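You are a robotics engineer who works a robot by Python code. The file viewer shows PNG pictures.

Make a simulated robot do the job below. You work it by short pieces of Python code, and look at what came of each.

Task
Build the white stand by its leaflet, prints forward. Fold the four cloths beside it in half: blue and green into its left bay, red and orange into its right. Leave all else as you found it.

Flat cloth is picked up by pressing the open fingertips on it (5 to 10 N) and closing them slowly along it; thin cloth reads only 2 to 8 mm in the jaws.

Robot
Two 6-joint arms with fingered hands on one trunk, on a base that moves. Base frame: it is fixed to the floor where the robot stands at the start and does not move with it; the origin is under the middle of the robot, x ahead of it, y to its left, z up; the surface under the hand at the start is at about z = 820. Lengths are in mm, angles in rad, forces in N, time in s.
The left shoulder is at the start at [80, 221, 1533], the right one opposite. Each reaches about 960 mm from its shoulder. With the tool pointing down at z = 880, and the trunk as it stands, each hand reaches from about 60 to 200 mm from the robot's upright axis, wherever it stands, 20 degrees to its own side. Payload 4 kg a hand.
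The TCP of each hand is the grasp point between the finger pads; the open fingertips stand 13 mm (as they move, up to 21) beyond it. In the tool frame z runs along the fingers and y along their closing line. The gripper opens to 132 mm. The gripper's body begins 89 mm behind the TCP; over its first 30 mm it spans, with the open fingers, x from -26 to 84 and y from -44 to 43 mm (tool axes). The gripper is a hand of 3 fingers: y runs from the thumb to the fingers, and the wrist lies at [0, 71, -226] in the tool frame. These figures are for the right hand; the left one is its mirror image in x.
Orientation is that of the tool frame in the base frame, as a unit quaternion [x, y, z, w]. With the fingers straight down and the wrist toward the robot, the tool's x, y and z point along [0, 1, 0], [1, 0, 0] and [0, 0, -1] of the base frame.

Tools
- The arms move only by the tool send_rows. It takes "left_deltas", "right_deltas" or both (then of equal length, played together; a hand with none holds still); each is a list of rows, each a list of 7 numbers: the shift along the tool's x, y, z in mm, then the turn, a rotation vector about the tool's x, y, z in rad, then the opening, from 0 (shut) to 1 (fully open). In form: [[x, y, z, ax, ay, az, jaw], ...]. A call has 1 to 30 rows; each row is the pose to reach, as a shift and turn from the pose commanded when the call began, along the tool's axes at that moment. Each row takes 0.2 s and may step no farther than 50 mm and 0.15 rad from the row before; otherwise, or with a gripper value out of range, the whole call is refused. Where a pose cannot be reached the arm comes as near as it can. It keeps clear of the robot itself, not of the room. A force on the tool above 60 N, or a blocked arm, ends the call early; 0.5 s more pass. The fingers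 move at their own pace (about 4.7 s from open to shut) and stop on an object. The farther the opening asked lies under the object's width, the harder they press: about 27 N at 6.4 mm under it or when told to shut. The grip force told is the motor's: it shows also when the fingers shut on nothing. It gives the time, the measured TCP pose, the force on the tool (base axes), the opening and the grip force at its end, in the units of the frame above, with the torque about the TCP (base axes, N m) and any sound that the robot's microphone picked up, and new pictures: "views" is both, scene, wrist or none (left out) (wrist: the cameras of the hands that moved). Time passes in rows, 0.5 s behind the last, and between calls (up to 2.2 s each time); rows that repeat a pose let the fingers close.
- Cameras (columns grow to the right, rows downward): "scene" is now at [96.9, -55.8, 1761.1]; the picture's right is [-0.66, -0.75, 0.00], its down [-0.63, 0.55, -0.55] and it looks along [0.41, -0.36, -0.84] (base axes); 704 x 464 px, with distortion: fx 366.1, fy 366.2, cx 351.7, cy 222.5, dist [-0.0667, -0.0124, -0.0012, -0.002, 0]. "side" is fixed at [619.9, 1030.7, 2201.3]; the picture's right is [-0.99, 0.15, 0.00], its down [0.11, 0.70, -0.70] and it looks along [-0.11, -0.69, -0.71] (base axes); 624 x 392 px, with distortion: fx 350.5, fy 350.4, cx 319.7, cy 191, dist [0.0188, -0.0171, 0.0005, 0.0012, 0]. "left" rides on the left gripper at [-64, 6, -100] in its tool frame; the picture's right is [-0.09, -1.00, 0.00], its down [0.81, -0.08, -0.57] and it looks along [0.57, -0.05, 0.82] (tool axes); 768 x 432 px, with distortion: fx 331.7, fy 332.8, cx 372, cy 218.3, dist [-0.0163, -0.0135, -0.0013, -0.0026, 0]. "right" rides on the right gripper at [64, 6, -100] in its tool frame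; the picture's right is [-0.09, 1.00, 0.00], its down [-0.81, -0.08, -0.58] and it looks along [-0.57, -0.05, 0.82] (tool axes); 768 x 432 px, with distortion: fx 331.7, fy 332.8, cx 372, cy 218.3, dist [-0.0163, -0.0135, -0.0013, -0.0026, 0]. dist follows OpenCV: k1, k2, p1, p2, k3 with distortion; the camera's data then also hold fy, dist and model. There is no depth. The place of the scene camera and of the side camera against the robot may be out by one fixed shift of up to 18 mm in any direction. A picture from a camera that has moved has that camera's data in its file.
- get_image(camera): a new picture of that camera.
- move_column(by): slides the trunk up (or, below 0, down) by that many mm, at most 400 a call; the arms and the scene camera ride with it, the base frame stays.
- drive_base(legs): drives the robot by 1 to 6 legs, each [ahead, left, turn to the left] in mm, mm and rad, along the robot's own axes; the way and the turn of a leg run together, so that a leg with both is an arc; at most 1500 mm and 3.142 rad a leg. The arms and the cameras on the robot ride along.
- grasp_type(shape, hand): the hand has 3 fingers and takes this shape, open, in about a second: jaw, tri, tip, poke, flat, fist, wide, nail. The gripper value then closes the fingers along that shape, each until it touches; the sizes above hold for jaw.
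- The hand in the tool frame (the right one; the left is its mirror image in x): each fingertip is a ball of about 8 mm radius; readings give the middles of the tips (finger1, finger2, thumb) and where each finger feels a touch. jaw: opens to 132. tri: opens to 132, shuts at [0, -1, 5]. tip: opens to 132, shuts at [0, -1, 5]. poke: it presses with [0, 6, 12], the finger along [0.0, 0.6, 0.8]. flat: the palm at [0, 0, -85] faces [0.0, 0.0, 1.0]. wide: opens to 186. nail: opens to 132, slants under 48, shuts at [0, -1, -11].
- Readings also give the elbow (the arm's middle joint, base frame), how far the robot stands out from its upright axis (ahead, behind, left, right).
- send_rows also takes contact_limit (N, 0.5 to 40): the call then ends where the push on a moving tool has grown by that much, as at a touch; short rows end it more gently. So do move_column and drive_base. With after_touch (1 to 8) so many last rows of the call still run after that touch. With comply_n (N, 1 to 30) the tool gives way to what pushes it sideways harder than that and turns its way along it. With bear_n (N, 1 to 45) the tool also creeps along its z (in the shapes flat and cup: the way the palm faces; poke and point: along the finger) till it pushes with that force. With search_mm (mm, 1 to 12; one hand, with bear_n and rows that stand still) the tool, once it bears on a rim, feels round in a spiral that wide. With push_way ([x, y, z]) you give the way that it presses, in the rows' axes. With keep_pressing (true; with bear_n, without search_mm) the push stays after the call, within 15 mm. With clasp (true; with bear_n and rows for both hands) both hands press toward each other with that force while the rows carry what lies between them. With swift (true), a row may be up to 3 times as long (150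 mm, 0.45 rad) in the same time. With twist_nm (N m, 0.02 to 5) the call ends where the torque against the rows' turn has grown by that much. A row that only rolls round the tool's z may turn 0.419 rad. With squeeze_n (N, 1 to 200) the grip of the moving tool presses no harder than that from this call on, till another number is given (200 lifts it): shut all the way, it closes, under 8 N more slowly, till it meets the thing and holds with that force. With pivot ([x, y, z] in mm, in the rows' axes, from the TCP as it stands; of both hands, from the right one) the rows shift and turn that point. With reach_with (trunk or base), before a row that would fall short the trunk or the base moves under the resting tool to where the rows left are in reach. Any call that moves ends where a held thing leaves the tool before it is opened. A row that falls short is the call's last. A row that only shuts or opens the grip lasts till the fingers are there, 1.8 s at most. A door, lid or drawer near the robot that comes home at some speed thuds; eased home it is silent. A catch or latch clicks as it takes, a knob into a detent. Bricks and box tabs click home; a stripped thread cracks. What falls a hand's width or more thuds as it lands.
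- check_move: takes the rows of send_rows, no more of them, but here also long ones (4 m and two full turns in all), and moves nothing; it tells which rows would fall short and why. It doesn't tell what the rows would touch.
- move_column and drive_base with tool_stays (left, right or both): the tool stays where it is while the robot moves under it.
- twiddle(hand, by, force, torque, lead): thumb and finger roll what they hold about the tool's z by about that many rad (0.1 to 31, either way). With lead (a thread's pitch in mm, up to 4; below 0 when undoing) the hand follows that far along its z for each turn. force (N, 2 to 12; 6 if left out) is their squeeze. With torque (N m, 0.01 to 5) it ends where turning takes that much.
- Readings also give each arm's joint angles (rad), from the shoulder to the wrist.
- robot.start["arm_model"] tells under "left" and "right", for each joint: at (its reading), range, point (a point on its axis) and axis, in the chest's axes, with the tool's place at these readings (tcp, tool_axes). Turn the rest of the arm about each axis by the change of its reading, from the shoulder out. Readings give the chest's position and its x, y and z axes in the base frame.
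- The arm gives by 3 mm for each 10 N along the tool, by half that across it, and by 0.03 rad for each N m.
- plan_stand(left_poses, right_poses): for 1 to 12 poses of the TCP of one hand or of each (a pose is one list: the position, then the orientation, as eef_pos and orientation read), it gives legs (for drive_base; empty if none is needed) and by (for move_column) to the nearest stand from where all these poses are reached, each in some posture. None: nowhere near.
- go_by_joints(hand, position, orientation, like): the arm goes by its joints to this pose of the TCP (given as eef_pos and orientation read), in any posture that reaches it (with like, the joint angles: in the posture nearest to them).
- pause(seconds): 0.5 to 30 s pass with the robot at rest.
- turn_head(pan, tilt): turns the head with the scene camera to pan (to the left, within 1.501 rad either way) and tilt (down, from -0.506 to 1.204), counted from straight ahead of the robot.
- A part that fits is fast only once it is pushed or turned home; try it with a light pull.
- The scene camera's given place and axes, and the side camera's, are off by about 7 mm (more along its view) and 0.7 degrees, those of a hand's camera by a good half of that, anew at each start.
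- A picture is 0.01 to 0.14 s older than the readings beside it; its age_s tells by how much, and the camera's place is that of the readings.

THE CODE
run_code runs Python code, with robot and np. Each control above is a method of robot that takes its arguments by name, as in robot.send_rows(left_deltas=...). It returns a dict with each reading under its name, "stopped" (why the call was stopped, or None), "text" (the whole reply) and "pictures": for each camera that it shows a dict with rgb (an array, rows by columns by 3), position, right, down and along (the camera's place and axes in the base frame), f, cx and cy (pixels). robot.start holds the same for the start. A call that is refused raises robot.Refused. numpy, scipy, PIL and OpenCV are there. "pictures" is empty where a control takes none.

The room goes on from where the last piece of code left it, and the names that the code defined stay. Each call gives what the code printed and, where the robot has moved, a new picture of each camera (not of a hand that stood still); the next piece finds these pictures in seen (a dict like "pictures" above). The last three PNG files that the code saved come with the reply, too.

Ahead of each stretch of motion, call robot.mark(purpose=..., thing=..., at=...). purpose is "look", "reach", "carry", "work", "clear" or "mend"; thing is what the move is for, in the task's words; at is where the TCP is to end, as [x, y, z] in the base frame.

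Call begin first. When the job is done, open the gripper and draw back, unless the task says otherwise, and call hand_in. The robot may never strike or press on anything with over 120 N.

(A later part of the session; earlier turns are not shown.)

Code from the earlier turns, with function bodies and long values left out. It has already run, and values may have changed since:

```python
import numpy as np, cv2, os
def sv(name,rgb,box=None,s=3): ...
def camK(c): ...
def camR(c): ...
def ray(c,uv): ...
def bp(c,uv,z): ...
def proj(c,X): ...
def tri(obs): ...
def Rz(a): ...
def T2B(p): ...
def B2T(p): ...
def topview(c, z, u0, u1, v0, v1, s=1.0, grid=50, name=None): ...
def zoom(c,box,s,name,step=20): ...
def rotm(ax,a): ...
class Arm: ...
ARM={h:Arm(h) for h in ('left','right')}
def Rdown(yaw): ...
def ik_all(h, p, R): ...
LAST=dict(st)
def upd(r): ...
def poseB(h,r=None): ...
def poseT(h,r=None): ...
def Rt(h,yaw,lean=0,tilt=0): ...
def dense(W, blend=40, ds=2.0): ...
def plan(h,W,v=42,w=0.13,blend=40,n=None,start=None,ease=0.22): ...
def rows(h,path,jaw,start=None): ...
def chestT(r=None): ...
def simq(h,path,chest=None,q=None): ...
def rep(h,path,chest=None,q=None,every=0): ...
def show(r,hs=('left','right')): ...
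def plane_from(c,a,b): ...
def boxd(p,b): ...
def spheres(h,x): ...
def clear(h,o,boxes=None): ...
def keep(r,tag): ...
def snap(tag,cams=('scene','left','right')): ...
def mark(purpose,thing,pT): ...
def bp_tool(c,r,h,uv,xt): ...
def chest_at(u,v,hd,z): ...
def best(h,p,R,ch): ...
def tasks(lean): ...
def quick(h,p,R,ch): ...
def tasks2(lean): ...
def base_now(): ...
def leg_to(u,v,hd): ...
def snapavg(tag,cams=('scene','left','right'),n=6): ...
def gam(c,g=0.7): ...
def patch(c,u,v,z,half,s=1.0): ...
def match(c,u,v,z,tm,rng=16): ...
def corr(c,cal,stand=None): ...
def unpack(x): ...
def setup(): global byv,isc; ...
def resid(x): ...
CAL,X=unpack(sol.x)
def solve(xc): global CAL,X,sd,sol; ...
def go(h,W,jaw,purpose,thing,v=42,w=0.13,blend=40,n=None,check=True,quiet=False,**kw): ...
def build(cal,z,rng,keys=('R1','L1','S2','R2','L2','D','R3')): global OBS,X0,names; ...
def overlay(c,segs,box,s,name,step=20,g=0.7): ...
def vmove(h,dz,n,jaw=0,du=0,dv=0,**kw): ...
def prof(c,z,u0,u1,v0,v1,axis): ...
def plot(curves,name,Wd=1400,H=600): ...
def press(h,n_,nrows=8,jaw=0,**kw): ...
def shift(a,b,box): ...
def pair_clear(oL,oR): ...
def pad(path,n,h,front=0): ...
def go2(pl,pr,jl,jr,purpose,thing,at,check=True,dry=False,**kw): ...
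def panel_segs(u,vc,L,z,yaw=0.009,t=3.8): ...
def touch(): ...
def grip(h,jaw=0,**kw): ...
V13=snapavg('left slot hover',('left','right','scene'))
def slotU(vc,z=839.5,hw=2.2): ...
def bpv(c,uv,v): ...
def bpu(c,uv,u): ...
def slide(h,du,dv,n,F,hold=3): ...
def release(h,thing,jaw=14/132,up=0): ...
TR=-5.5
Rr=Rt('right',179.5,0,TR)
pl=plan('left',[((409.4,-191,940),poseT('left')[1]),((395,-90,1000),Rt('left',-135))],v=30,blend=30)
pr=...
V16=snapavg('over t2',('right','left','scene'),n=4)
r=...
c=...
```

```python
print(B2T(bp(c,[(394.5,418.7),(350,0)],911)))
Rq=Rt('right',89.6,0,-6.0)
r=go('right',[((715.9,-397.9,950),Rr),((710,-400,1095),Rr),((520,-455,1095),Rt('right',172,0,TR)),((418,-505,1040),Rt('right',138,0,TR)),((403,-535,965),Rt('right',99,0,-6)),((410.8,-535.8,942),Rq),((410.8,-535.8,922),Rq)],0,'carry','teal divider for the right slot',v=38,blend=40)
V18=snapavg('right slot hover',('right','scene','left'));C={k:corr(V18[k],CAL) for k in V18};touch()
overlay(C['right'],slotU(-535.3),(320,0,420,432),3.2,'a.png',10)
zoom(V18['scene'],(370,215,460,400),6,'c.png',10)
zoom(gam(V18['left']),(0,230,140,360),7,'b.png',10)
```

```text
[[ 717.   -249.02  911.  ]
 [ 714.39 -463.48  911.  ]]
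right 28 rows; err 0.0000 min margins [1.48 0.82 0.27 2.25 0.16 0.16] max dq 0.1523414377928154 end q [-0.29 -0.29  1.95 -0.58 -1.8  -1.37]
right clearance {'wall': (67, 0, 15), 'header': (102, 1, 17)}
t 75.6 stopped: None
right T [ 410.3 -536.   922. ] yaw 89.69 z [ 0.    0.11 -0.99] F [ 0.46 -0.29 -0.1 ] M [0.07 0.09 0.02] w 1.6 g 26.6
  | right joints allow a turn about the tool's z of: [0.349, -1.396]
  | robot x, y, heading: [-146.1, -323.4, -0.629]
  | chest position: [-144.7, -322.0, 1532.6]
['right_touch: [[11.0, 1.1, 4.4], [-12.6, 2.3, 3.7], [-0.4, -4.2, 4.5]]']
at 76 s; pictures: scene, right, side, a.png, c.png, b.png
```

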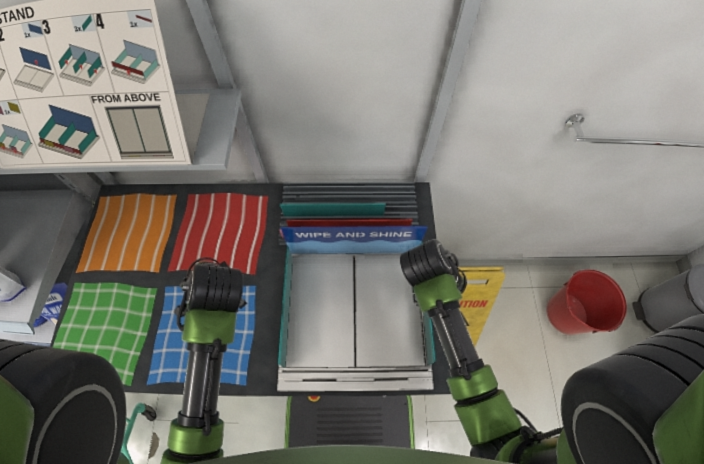

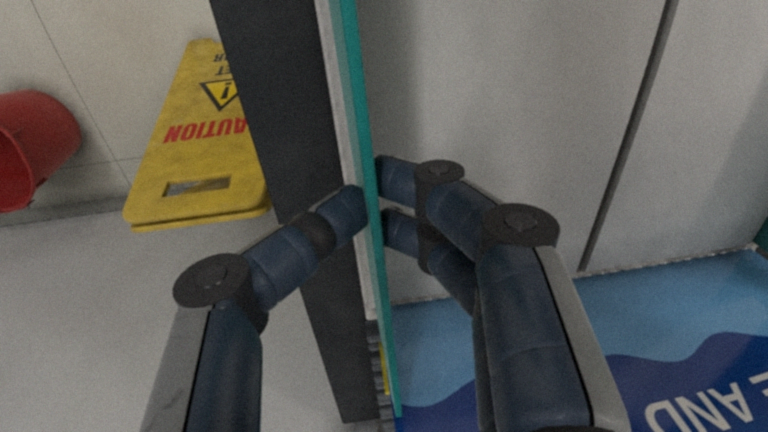

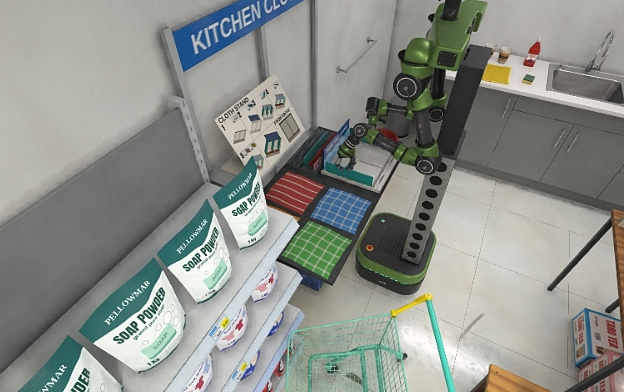

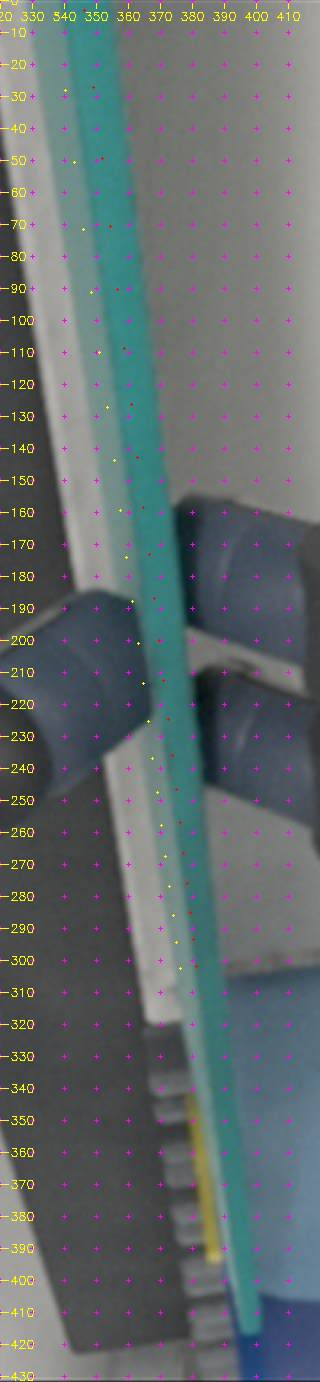

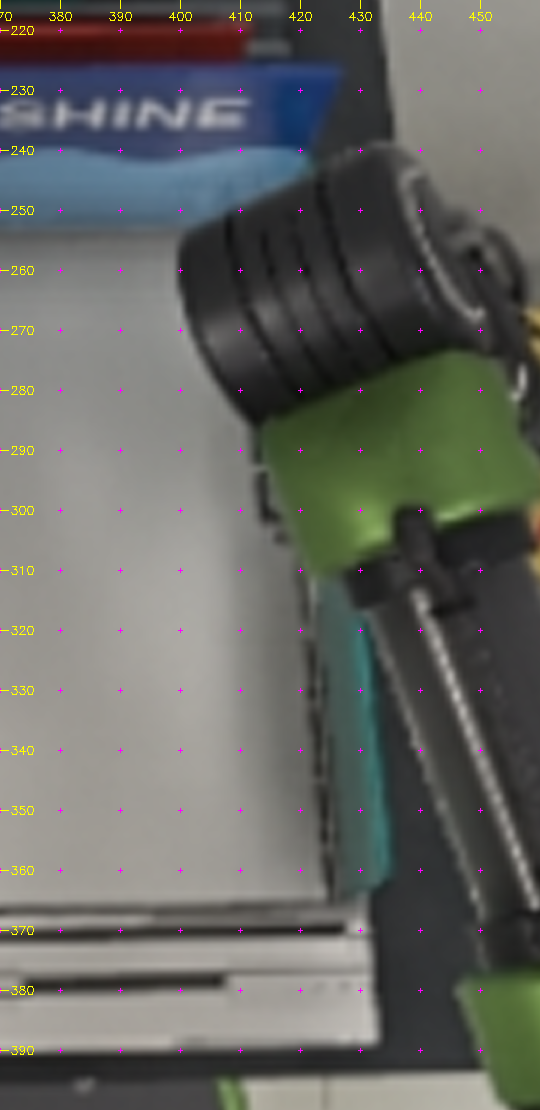

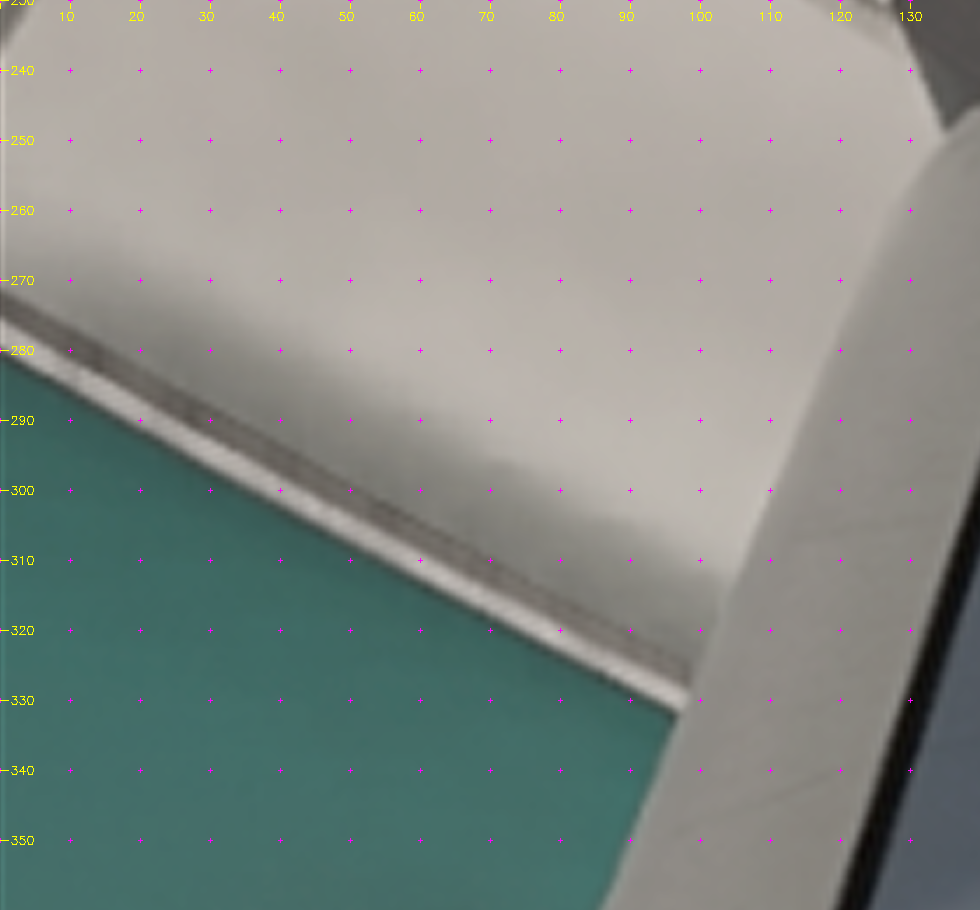

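```python
zb=846.2;zt=zb+84
print('R top',B2T(bp(C['right'],[(339.5,0),(355.7,0),(395.5,417),(401.5,416.5)],zt)))
print('R sliver',B2T(bp(C['right'],[(329.3,0),(352.2,160),(376.5,318)],zb)))
print('R base edge',B2T(bp(C['right'],[(330,100),(365.5,319)],839.5)))
print('L bottom',bpv(C['left'],[(0,280.7)],-535.9),bpv(C['left'],[(96,332)],-537))
print('S',B2T(bp(C['scene'],[(425.7,364.8),(422.6,320)],zb)),B2T(bp(C['scene'],[(435.5,361.5)],zt)),'slot',B2T(bp(C['scene'],[(424.8,364.8),(421.8,320)],839.5)))
zoom(V18['scene'],(410,345,450,380),24,'c.png',5)
zoom(V13['scene'],(262,345,302,380),24,'b.png',5)
```

```text
R top [[ 342.98 -537.24  930.2 ]
 [ 343.39 -533.38  930.2 ]
 [ 556.35 -536.93  930.2 ]
 [ 556.96 -533.24  930.2 ]]
R sliver [[ 344.32 -540.32  846.2 ]
 [ 423.06 -540.89  846.2 ]
 [ 566.74 -540.33  846.2 ]]
R base edge [[ 389.58 -548.01  839.5 ]
 [ 574.31 -549.89  839.5 ]]
L bottom [[ 289.96 -535.9   847.79]] [[ 402.96 -537.    847.41]]
S [[ 265.79 -531.73  846.2 ]
 [ 373.83 -534.36  846.2 ]] [[ 263.97 -537.7   930.2 ]] slot [[ 266.51 -530.84  839.5 ]
 [ 375.31 -533.64  839.5 ]]
at 76 s; pictures: c.png, b.png
```

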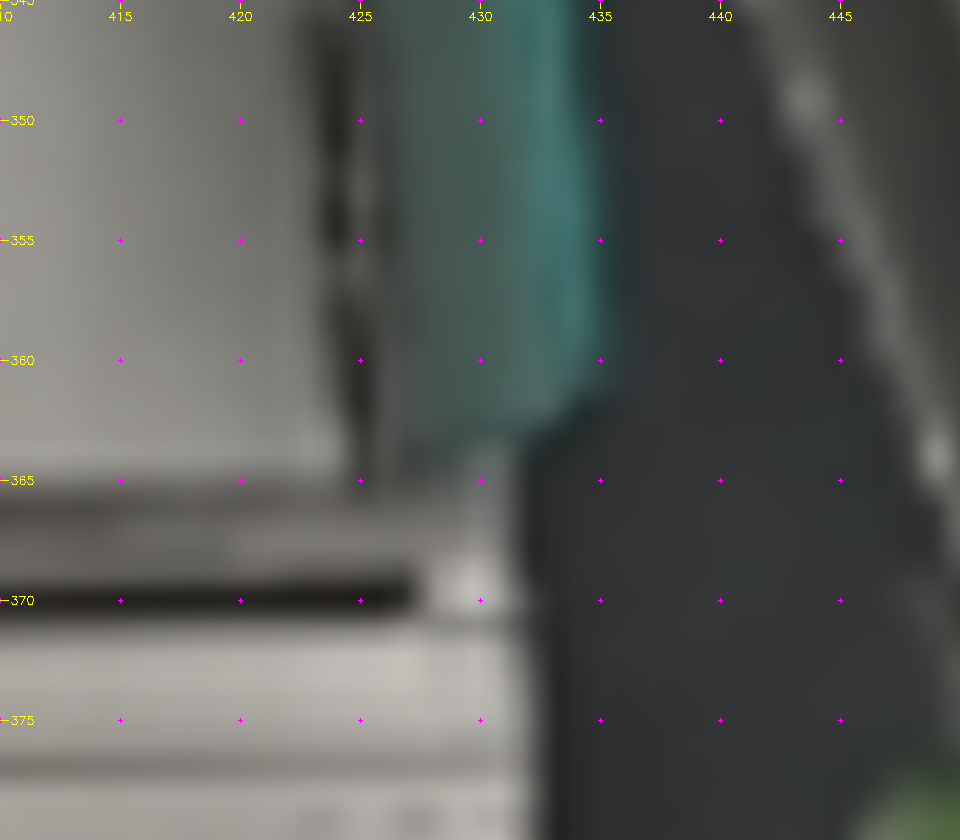

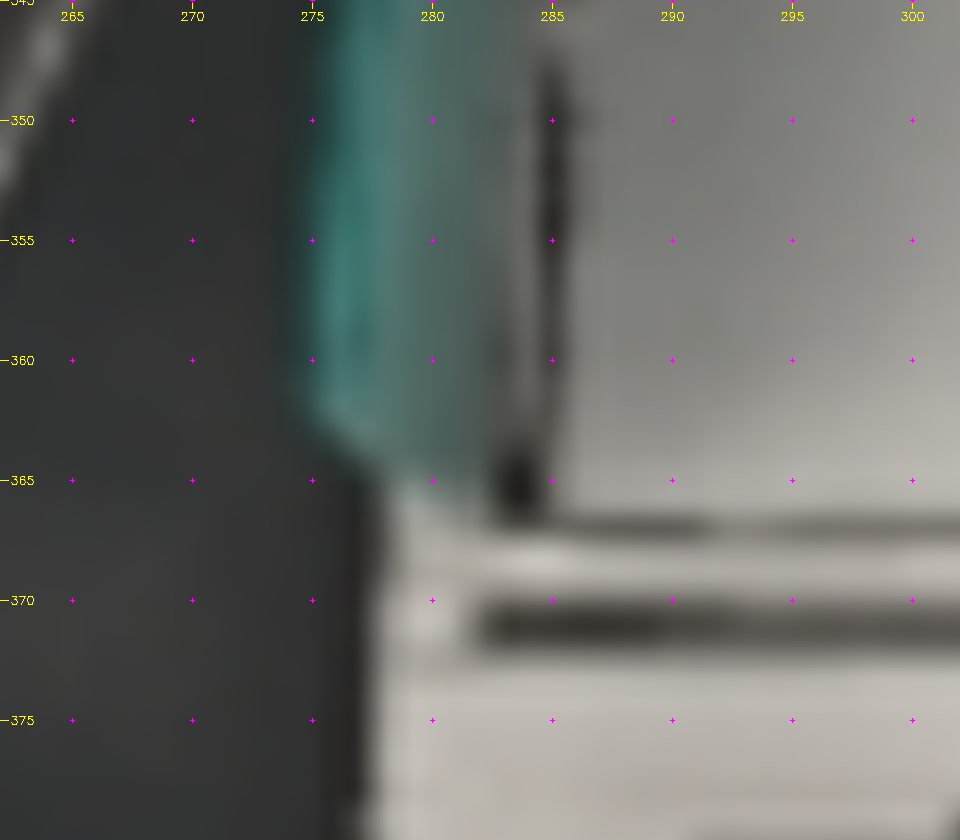

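```python
Rq=Rt('right',89.17,0,-8.4)
r=go('right',[((409.8,-535.7,918),Rq)],0,'carry','teal divider for the right slot',v=4,w=0.02,blend=0,n=3)
V19=snapavg('right slot hover2',('right',),n=4);c=corr(V19['right'],CAL)
zb=LAST['right_eef_pos'][2]-74.5;zt=zb+84
print('R top',B2T(bp(c,[(339.5,0),(355.7,0),(395.5,417),(401.5,416.5)],zt)))
sl=B2T(bp(c,[(329.3,0),(352.2,160),(376.5,318)],zb));print('R sliver',sl)
err=sl[:,1]+1.9-(-535.3-0.0085*(sl[:,0]-400));print(err)
overlay(c,slotU(-535.3),(320,0,420,330),4,'a.png',10)
if np.abs(err).max()<1.5:
    mark('work','teal divider into the right slot',(409.8,-535.7,899))
    r=vmove('right',-26,10,contact_limit=9);touch()
```

```text
right 3 rows; err 0.0000 min margins [1.59 0.85 0.62 2.29 0.21 1.62] max dq 0.0162062365956942 end q [-0.26 -0.3   1.94 -0.54 -1.78 -1.38]
right clearance {'header': (112, 2, 15)}
t 77.2 stopped: None
right T [ 410.05 -535.32  916.9 ] yaw 89.03 z [ 0.    0.14 -0.99] F [ 0.34 -0.13 -0.1 ] M [0.03 0.07 0.01] w 1.6 g 27.0
  | right joints allow a turn about the tool's z of: [0.349, -1.396]
  | robot x, y, heading: [-146.1, -323.4, -0.629]
  | chest position: [-144.7, -322.1, 1532.6]
R top [[ 342.86 -536.25  926.4 ]
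 [ 343.31 -532.44  926.4 ]
 [ 552.52 -538.26  926.4 ]
 [ 553.47 -534.63  926.4 ]]
R sliver [[ 344.09 -536.19  842.4 ]
 [ 422.13 -537.62  842.4 ]
 [ 564.34 -538.63  842.4 ]]
[ 0.53 -0.23 -0.03]
t 79.7 stopped: stopped in row 10 (right hand): the force on the tool changed by as much as was asked; the commanded pose now lies on the row's line, as far along as the tool got
right T [ 410.4  -534.95  900.4 ] yaw 89.03 z [ 0.    0.14 -0.99] F [ 0.25 -0.68  0.4 ] M [0.11 0.08 0.  ] w 2.2 g 27.5
  | right joints allow a turn about the tool's z of: [0.349, -1.396]
  | robot x, y, heading: [-146.1, -323.4, -0.629]
  | chest position: [-144.5, -322.5, 1532.5]
  | stopped in row 10 (right hand): the force on the tool changed by as much as was asked; the commanded pose now lies on the row's line, as far along as the tool got
['right_touch: [[11.2, 1.0, 3.8], [-11.8, 1.4, 4.0], [0.0, -3.4, 3.8]]']
at 80 s; pictures: scene, right, side, a.png
```

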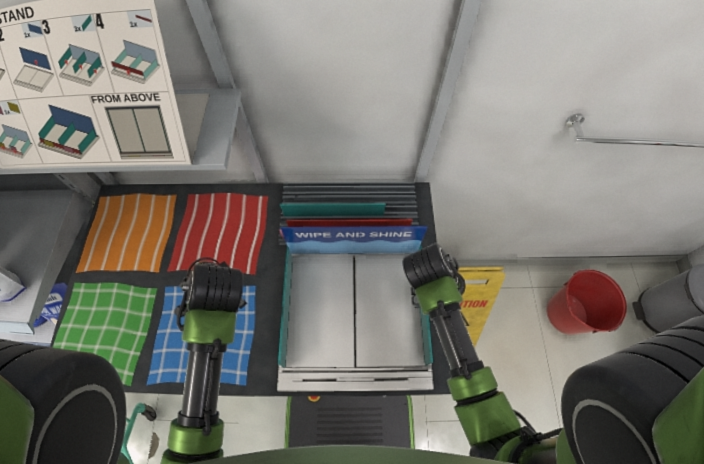

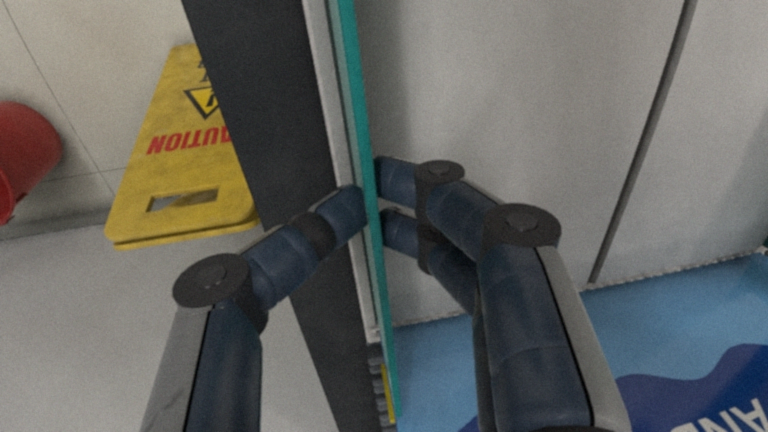

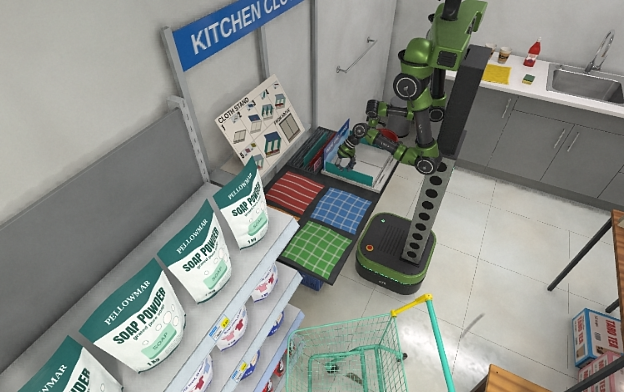

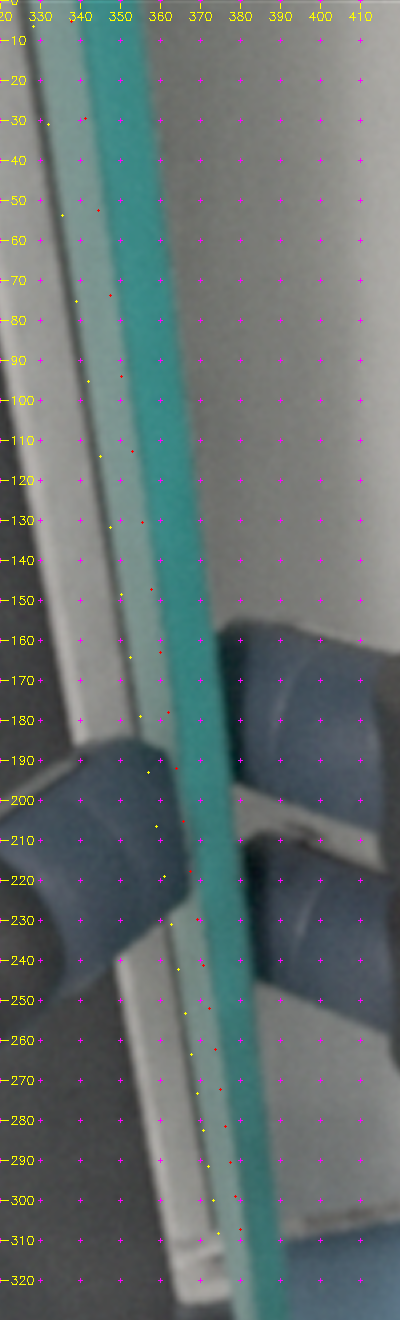

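```python
mark('work','press the right divider home',(410,-535,899))
r=press('right',14,5)
if LAST['right_eef_pos'][2]>897.5: r=release('right','right divider')
ch=chestT()
for L in (0,10,20,30):
    out=[]
    for p,yaw in (((679,-307,897),179.5),((679,-307,1095),179.5),((410,-363,920),89.5),((410,-363,897),89.5),((405,-363,960),105)):
        m,q=quick('right',p,Rt('right',yaw,L,-7.5),ch);out.append((round(m,2),ARM['right'].margin(q).argmin() if q is not None else None))
    print(L,out)
for L in (0,10,20,30):
    out=[]
    for p,yaw in (((679,-307,897),179.5),((679,-307,1095),179.5),((410,-363,920),-90.5),((410,-363,897),-90.5)):
        m,q=quick('left',p,Rt('left',yaw,L,-6.5),ch);out.append((round(m,2),ARM['left'].margin(q).argmin() if q is not None else None))
    print('left',L,out)
```

```text
t 80.8 stopped: None
right T [ 410.21 -535.2   899.8 ] yaw 88.94 z [ 0.01  0.14 -0.99] F [ 0.18 -0.24 12.2 ] M [ 0.08  0.07 -0.01] w 2.4 g 26.6
  | right joints allow a turn about the tool's z of: [0.524, -1.396]
  | robot x, y, heading: [-146.1, -323.4, -0.629]
  | chest position: [-145.1, -321.1, 1532.7]
t 82.9 stopped: None
right T [ 409.6  -535.03  898.9 ] yaw 89.03 z [ 0.    0.14 -0.99] F [-0.04 -0.28  0.1 ] M [0.06 0.03 0.01] w 14.6 g 0.0
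  | right joints allow a turn about the tool's z of: [0.524, -1.396]
  | robot x, y, heading: [-146.1, -323.4, -0.629]
  | chest position: [-144.7, -322.0, 1532.6]
[]
0 [(np.float64(0.44), np.int64(5)), (np.float64(0.32), np.int64(5)), (np.float64(-0.03), np.int64(4)), (np.float64(0.03), np.int64(4)), (np.float64(-0.02), np.int64(4))]
10 [(np.float64(0.43), np.int64(5)), (np.float64(0.35), np.int64(5)), (np.float64(0.04), np.int64(4)), (np.float64(0.1), np.int64(4)), (np.float64(0.08), np.int64(4))]
20 [(np.float64(0.34), np.int64(5)), (np.float64(0.38), np.int64(5)), (np.float64(0.1), np.int64(4)), (np.float64(0.16), np.int64(4)), (np.float64(0.18), np.int64(4))]
30 [(np.float64(0.22), np.int64(5)), (np.float64(0.4), np.int64(5)), (np.float64(0.15), np.int64(4)), (np.float64(0.2), np.int64(4)), (np.float64(0.26), np.int64(4))]
left 0 [(np.float64(0.3), np.int64(5)), (np.float64(0.17), np.int64(5)), (np.float64(-0.06), np.int64(4)), (np.float64(-0.0), np.int64(4))]
left 10 [(np.float64(0.22), np.int64(5)), (np.float64(0.21), np.int64(5)), (np.float64(0.0), np.int64(4)), (np.float64(0.06), np.int64(4))]
left 20 [(np.float64(0.12), np.int64(5)), (np.float64(0.23), np.int64(5)), (np.float64(0.06), np.int64(4)), (np.float64(0.11), np.int64(4))]
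left 30 [(np.float64(-0.01), np.int64(5)), (np.float64(0.24), np.int64(5)), (np.float64(0.1), np.int64(4)), (np.float64(0.15), np.int64(4))]
at 83 s; pictures: scene, right, side
```

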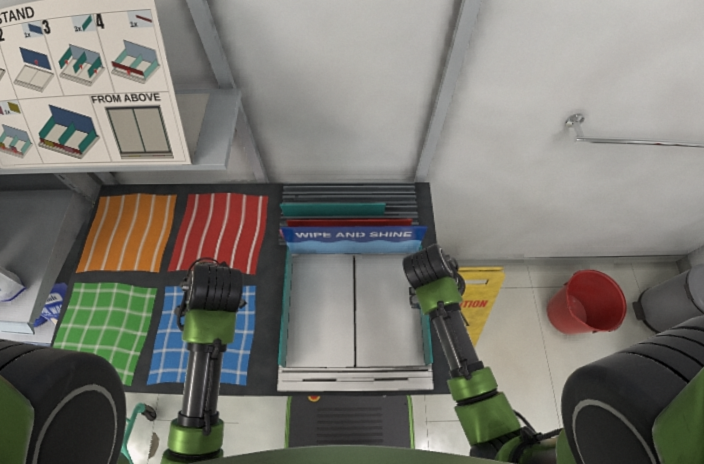

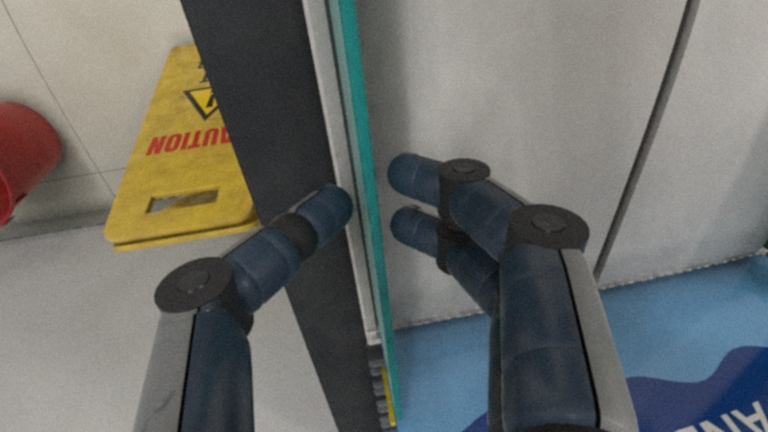

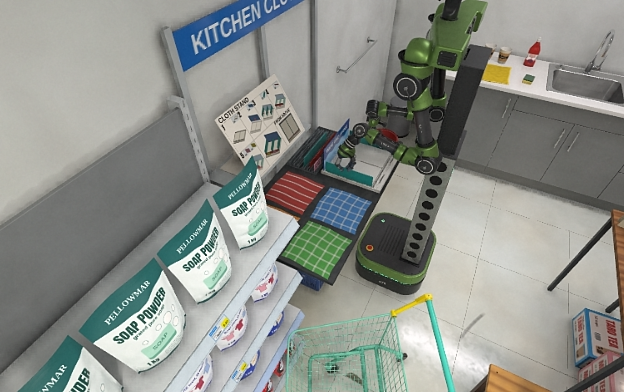

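```python
def Rt(h,yaw,lean=0,tilt=0):
    a=np.radians(lean)*(-1 if h=='right' else 1)
    return Rdown(np.radians(yaw))@rotm([0,1,0],a)@rotm([1,0,0],np.radians(tilt))
Rr=Rt('right',179.5,15,-6.5)
r=go('right',[((409.6,-535,942),poseT('right')[1]),((450,-490,1030),Rt('right',135,6,-6)),((540,-400,1045),Rt('right',168,12,-6)),((660,-315,1040),Rr),((680.5,-307.3,990),Rr),((680.5,-307.3,932),Rr)],15/132,'reach','teal divider for the middle slot',v=40,blend=45)
V20=snapavg('over t1',('right','scene'),n=4)
c=corr(V20['right'],CAL)
overlay(c,panel_segs(679,-307.3,287.5,911),(250,0,500,432),3,'a.png')
```

```text
right 23 rows; err 0.0001 min margins [1.47 0.85 0.34 2.29 0.19 0.34] max dq 0.1687409268519584 end q [-0.39  0.41  1.13 -0.02 -0.91 -2.66]
right clearance {'wall': (101, 19, 15), 'header': (60, 14, 19)}
t 88.6 stopped: None
right T [ 681.25 -308.02  934.  ] yaw -178.96 z [-0.11  0.26 -0.96] F [ 0.68 -0.25  0.4 ] M [0.02 0.13 0.04] w 15.4 g 0.1
  | right joints allow a turn about the tool's z of: [1.571, -0.175]
  | robot x, y, heading: [-146.1, -323.4, -0.629]
  | chest position: [-142.9, -322.3, 1532.6]
at 89 s; pictures: scene, right, side, a.png
```

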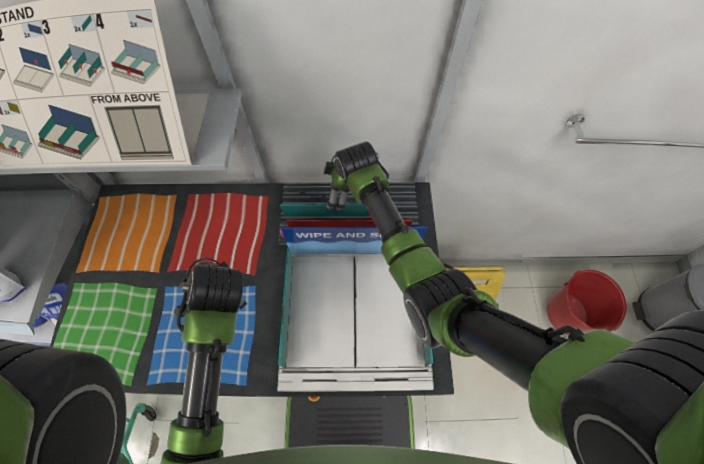

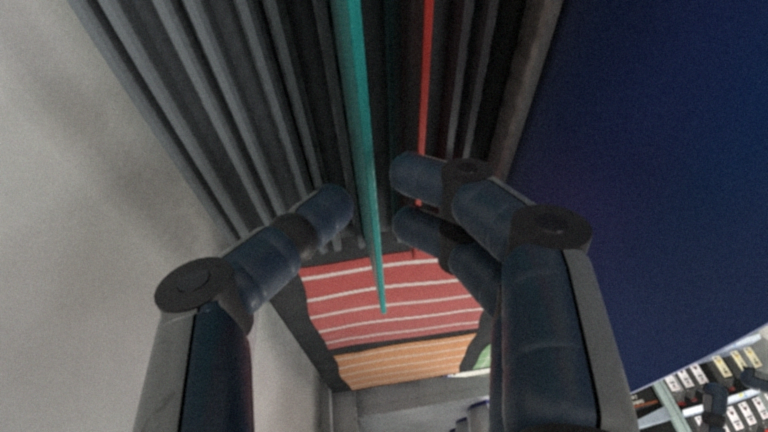

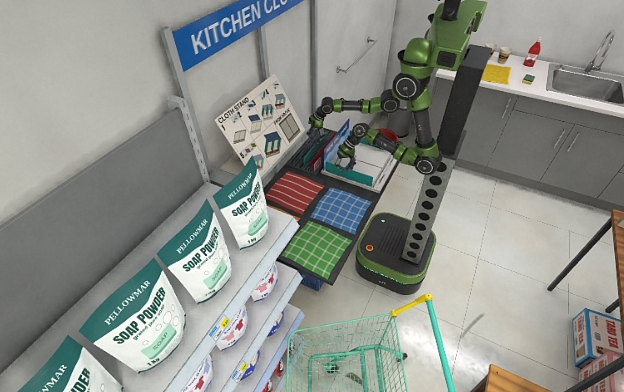

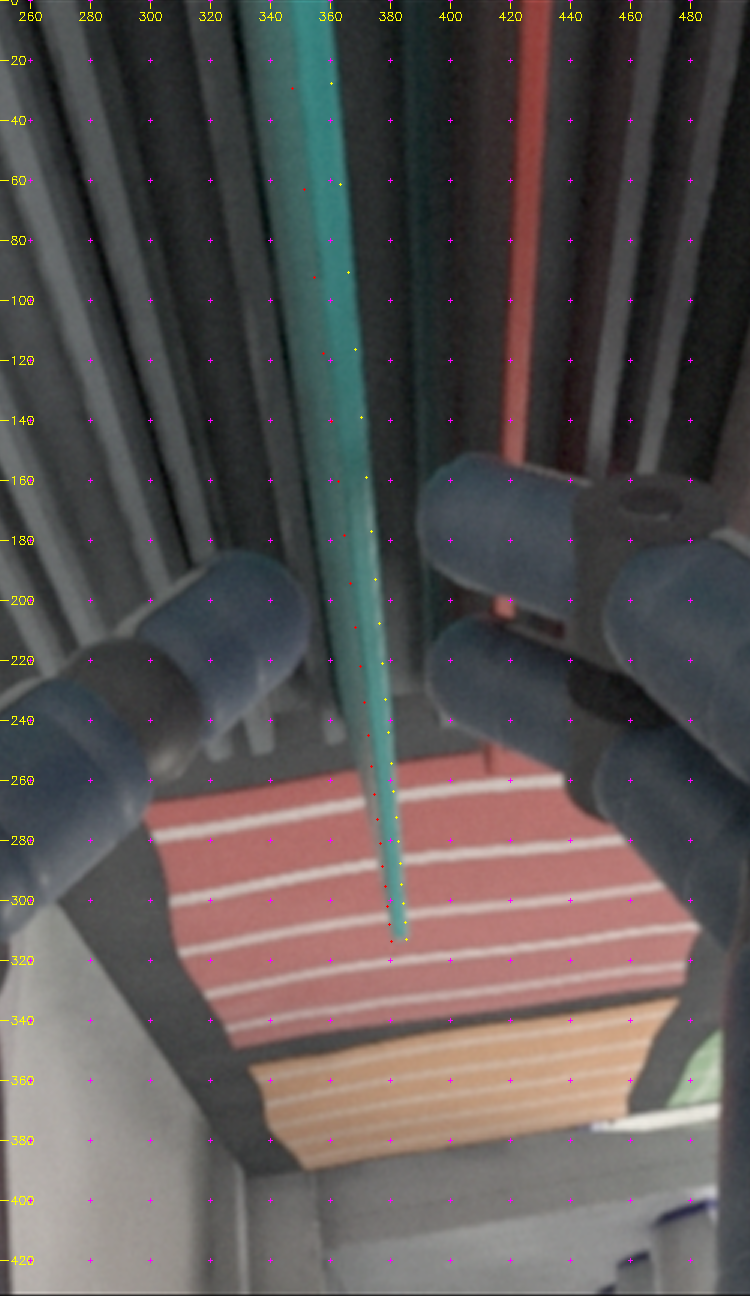

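```python
r=go('right',[((680.8,-307.3,897),Rr)],15/132,'reach','teal divider for the middle slot',v=12,blend=0,contact_limit=6);touch()
assert not r['stopped']
grip('right');G1=poseT('right');print(LAST['right_fingertips'])
assert any('right_touch' in l for l in LAST['text'].split('\n'))
off=G1[0][1]+307.3
Rq=Rt('right',89.3,15,-7.5)
Wp=[((G1[0][0],G1[0][1],950),Rr),((676,-310,1090),Rr),((520,-350,1090),Rt('right',176,15,-7)),((425,-363,1030),Rt('right',145,15,-7)),((402,-363.5,950),Rt('right',99,15,-7.5)),((410.4+off,-363.6,932),Rq),((410.4+off,-363.6,916),Rq)]
pth=plan('right',Wp,v=38,blend=36);o=rep('right',pth);print(pair_clear(simq('left',[poseT('left')])*len(o),o))
r=go('right',Wp,0,'carry','teal divider for the middle slot',v=38,blend=36)
V21=snapavg('mid slot hover',('right','scene','left'));C={k:corr(V21[k],CAL) for k in V21};touch()
overlay(C['right'],slotU(-363.1),(320,0,420,432),3.2,'a.png',10)
overlay(C['left'],slotU(-363.1),(0,120,340,432),4,'b.png',20)
```

```text
right 4 rows; err 0.0000 min margins [1.48 1.56 0.96 2.84 1.11 0.35] max dq 0.049277432741281046 end q [-0.39  0.43  0.99 -0.02 -0.79 -2.65]
right clearance {'wall': (100, 0, 15), 'header': (68, 3, 17)}
t 90.5 stopped: None
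right T [ 680.52 -307.19  896.6 ] yaw -178.96 z [-0.11  0.26 -0.96] F [ 0.63 -0.53  0.7 ] M [0.06 0.13 0.04] w 15.4 g 0.0
  | right joints allow a turn about the tool's z of: [1.222, -0.175]
  | robot x, y, heading: [-146.1, -323.4, -0.629]
  | chest position: [-142.9, -322.3, 1532.6]
[]
t 92.0 stopped: None
right T [ 680.84 -306.95  896.4 ] yaw -178.96 z [-0.11  0.26 -0.96] F [ 1.47 -0.66  0.6 ] M [0.04 0.15 0.05] w 1.1 g 27.0
  | right joints allow a turn about the tool's z of: [1.222, -0.175]
  | robot x, y, heading: [-146.1, -323.4, -0.629]
  | chest position: [-142.7, -322.6, 1532.6]
['right_touch: [[10.4, 2.7, 4.1], [-11.4, 2.6, 3.5], [-0.4, -1.1, 3.7]]']
[[11.6, 7.5, 4.6], [-12.0, 7.9, 5.3], [-0.4, -6.5, 2.8]]
right 27 rows; err 0.0001 min margins [0.97 0.89 0.35 2.23 0.07 0.34] max dq 0.18805835333716803 end q [-0.89 -0.18  1.81 -0.57 -1.91 -0.72]
86.7641564217588
right 27 rows; err 0.0001 min margins [0.97 0.89 0.35 2.23 0.07 0.34] max dq 0.18805835333716803 end q [-0.89 -0.18  1.81 -0.57 -1.91 -0.72]
right clearance {'wall': (101, 2, 15), 'header': (68, 0, 17)}
t 97.9 stopped: None
right T [ 410.69 -365.31  916.8 ] yaw 91.48 z [ 0.26  0.12 -0.96] F [ 0.41 -0.57 -0.7 ] M [0.09 0.08 0.02] w 1.6 g 26.4
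  | right joints allow a turn about the tool's z of: [0.175, -2.094]
  | robot x, y, heading: [-146.1, -323.4, -0.629]
  | chest position: [-144.3, -321.8, 1532.6]
['right_touch: [[10.7, 2.0, 4.4], [-12.6, 2.8, 2.9], [-0.1, -1.4, 3.6]]']
at 98 s; pictures: scene, right, side, a.png, b.png
```

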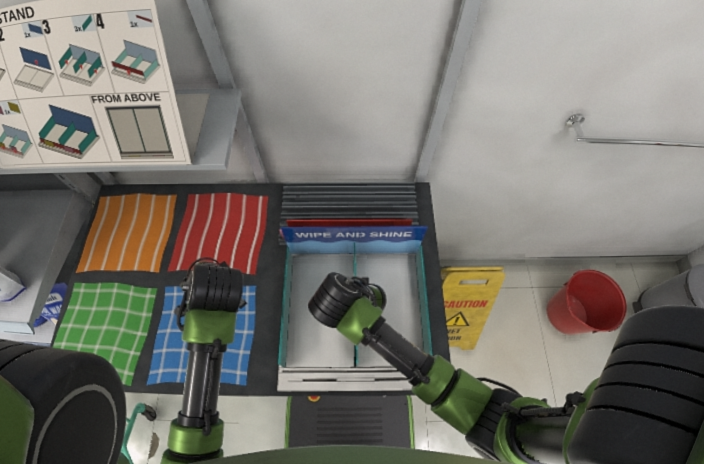

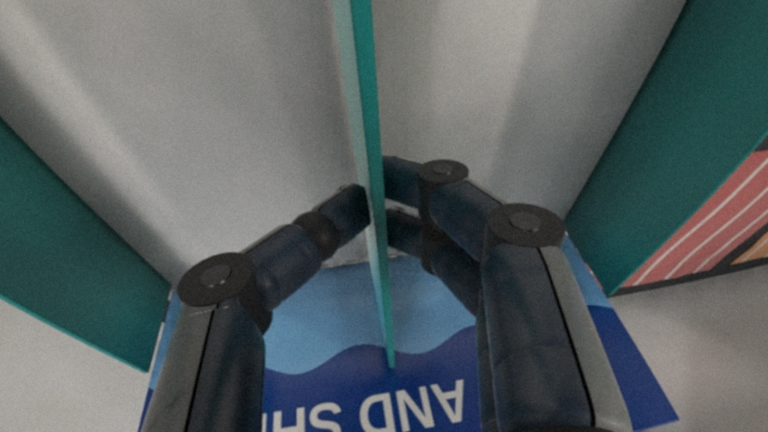

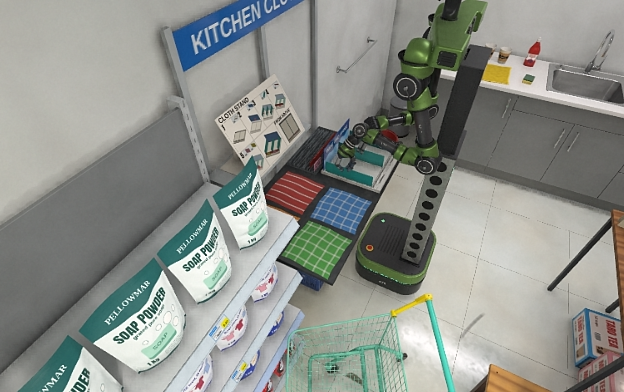

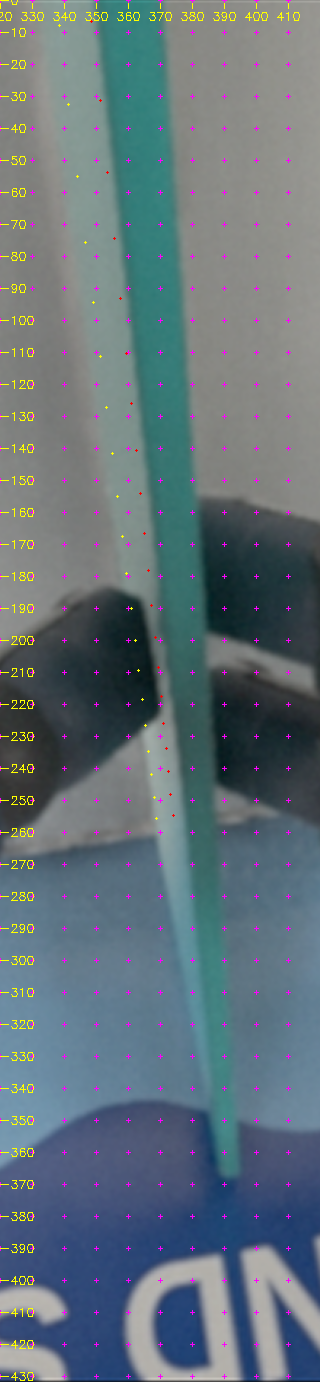

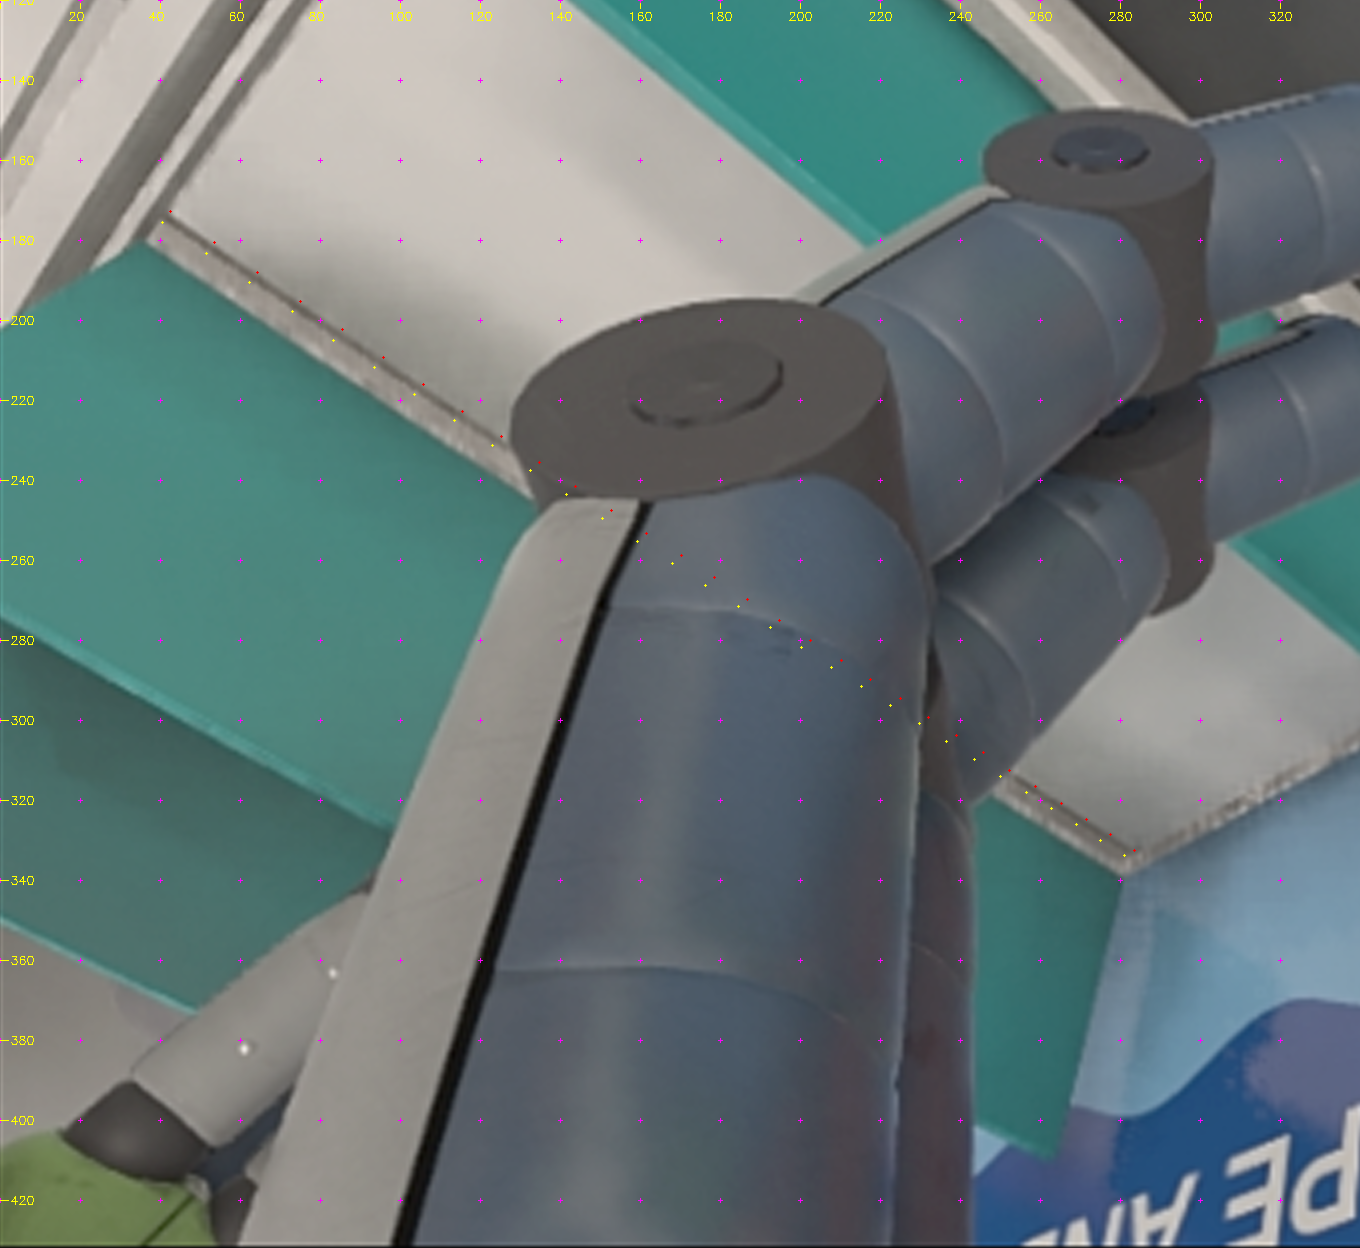

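```python
zb=916.8-69+0.3;zt=zb+84
print('R top',B2T(bp(C['right'],[(350.5,0),(371,0),(388.5,367.5),(395,367)],zt)))
print('R sliver',B2T(bp(C['right'],[(331.5,0),(353,150),(369.3,264)],zb)))
print('L bottom',bpv(C['left'],[(36,180.3)],-361.8),bpv(C['left'],[(280.7,339.3)],-363.5),'top back',bpv(C['left'],[(264.5,410)],-365))
print('L slot end',B2T(bp(C['left'],[(41.5,173),(284,332.5)],839.5)))
zoom(gam(V21['right']),(320,0,400,280),4.5,'a.png',10)
```

```text
R top [[ 336.66 -365.9   932.1 ]
 [ 337.05 -362.29  932.1 ]
 [ 555.76 -365.93  932.1 ]
 [ 557.3  -361.44  932.1 ]]
R sliver [[ 360.77 -367.56  848.1 ]
 [ 435.1  -367.55  848.1 ]
 [ 555.3  -367.43  848.1 ]]
L bottom [[ 268.81 -361.8   848.23]] [[ 554.9  -363.5   849.22]] top back [[ 557.53 -365.    932.31]]
L slot end [[ 266.53 -360.68  839.5 ]
 [ 556.07 -361.77  839.5 ]]
at 98 s; pictures: a.png
```

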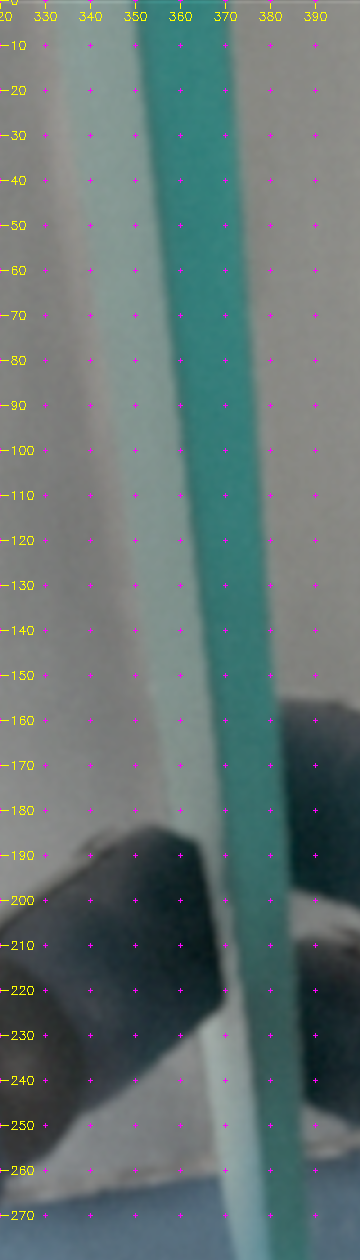

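```python
p,R=poseT('right')
Rq=Rz(np.radians(-0.55))@rotm([1,0,0],np.radians(1.1))@R
r=go('right',[(p+[-0.6,0.9,-4],Rq)],0,'carry','teal divider for the middle slot',v=4,w=0.02,blend=0,n=3)
V22=snapavg('mid hover2',('right',),n=4);c=corr(V22['right'],CAL)
zb=LAST['right_eef_pos'][2]-68.7
sl=B2T(bp(c,[(331.5,0),(353,150),(369.3,264)],zb));err=sl[:,1]+1.9-(-363.1-0.0085*(sl[:,0]-400));print(err)
if np.abs(err).max()<1.6:
    mark('work','teal divider into the middle slot',(410,-364,894))
    r=vmove('right',-27,10,contact_limit=9);touch()
```

```text
right 3 rows; err 0.0001 min margins [0.99 0.97 0.76 2.3  0.1  2.28] max dq 0.00794561077566569 end q [-0.88 -0.18  1.81 -0.55 -1.89 -0.71]
right clearance {'header': (136, 0, 19)}
t 99.1 stopped: None
right T [ 409.67 -364.07  912.9 ] yaw 91.11 z [ 0.26  0.14 -0.96] F [ 0.43 -0.93 -1.  ] M [0.12 0.07 0.01] w 1.6 g 26.9
  | right joints allow a turn about the tool's z of: [0.349, -2.094]
  | robot x, y, heading: [-146.1, -323.4, -0.629]
  | chest position: [-144.3, -321.7, 1532.6]
[0.11 0.18 0.38]
t 101.5 stopped: stopped in row 10 (right hand): the force on the tool changed by as much as was asked; the commanded pose now lies on the row's line, as far along as the tool got
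right T [ 410.45 -363.63  895.3 ] yaw 91.11 z [ 0.26  0.14 -0.96] F [ 1.86 -1.37  0.7 ] M [0.15 0.15 0.03] w 1.9 g 26.9
  | right joints allow a turn about the tool's z of: [3.665, -2.094]
  | robot x, y, heading: [-146.1, -323.4, -0.629]
  | chest position: [-143.8, -322.1, 1532.5]
  | stopped in row 10 (right hand): the force on the tool changed by as much as was asked; the commanded pose now lies on the row's line, as far along as the tool got
['right_touch: [[10.9, 2.2, 4.2], [-12.1, 3.4, 2.4], [0.5, -2.2, 3.9]]']
at 102 s; pictures: scene, right, side
```

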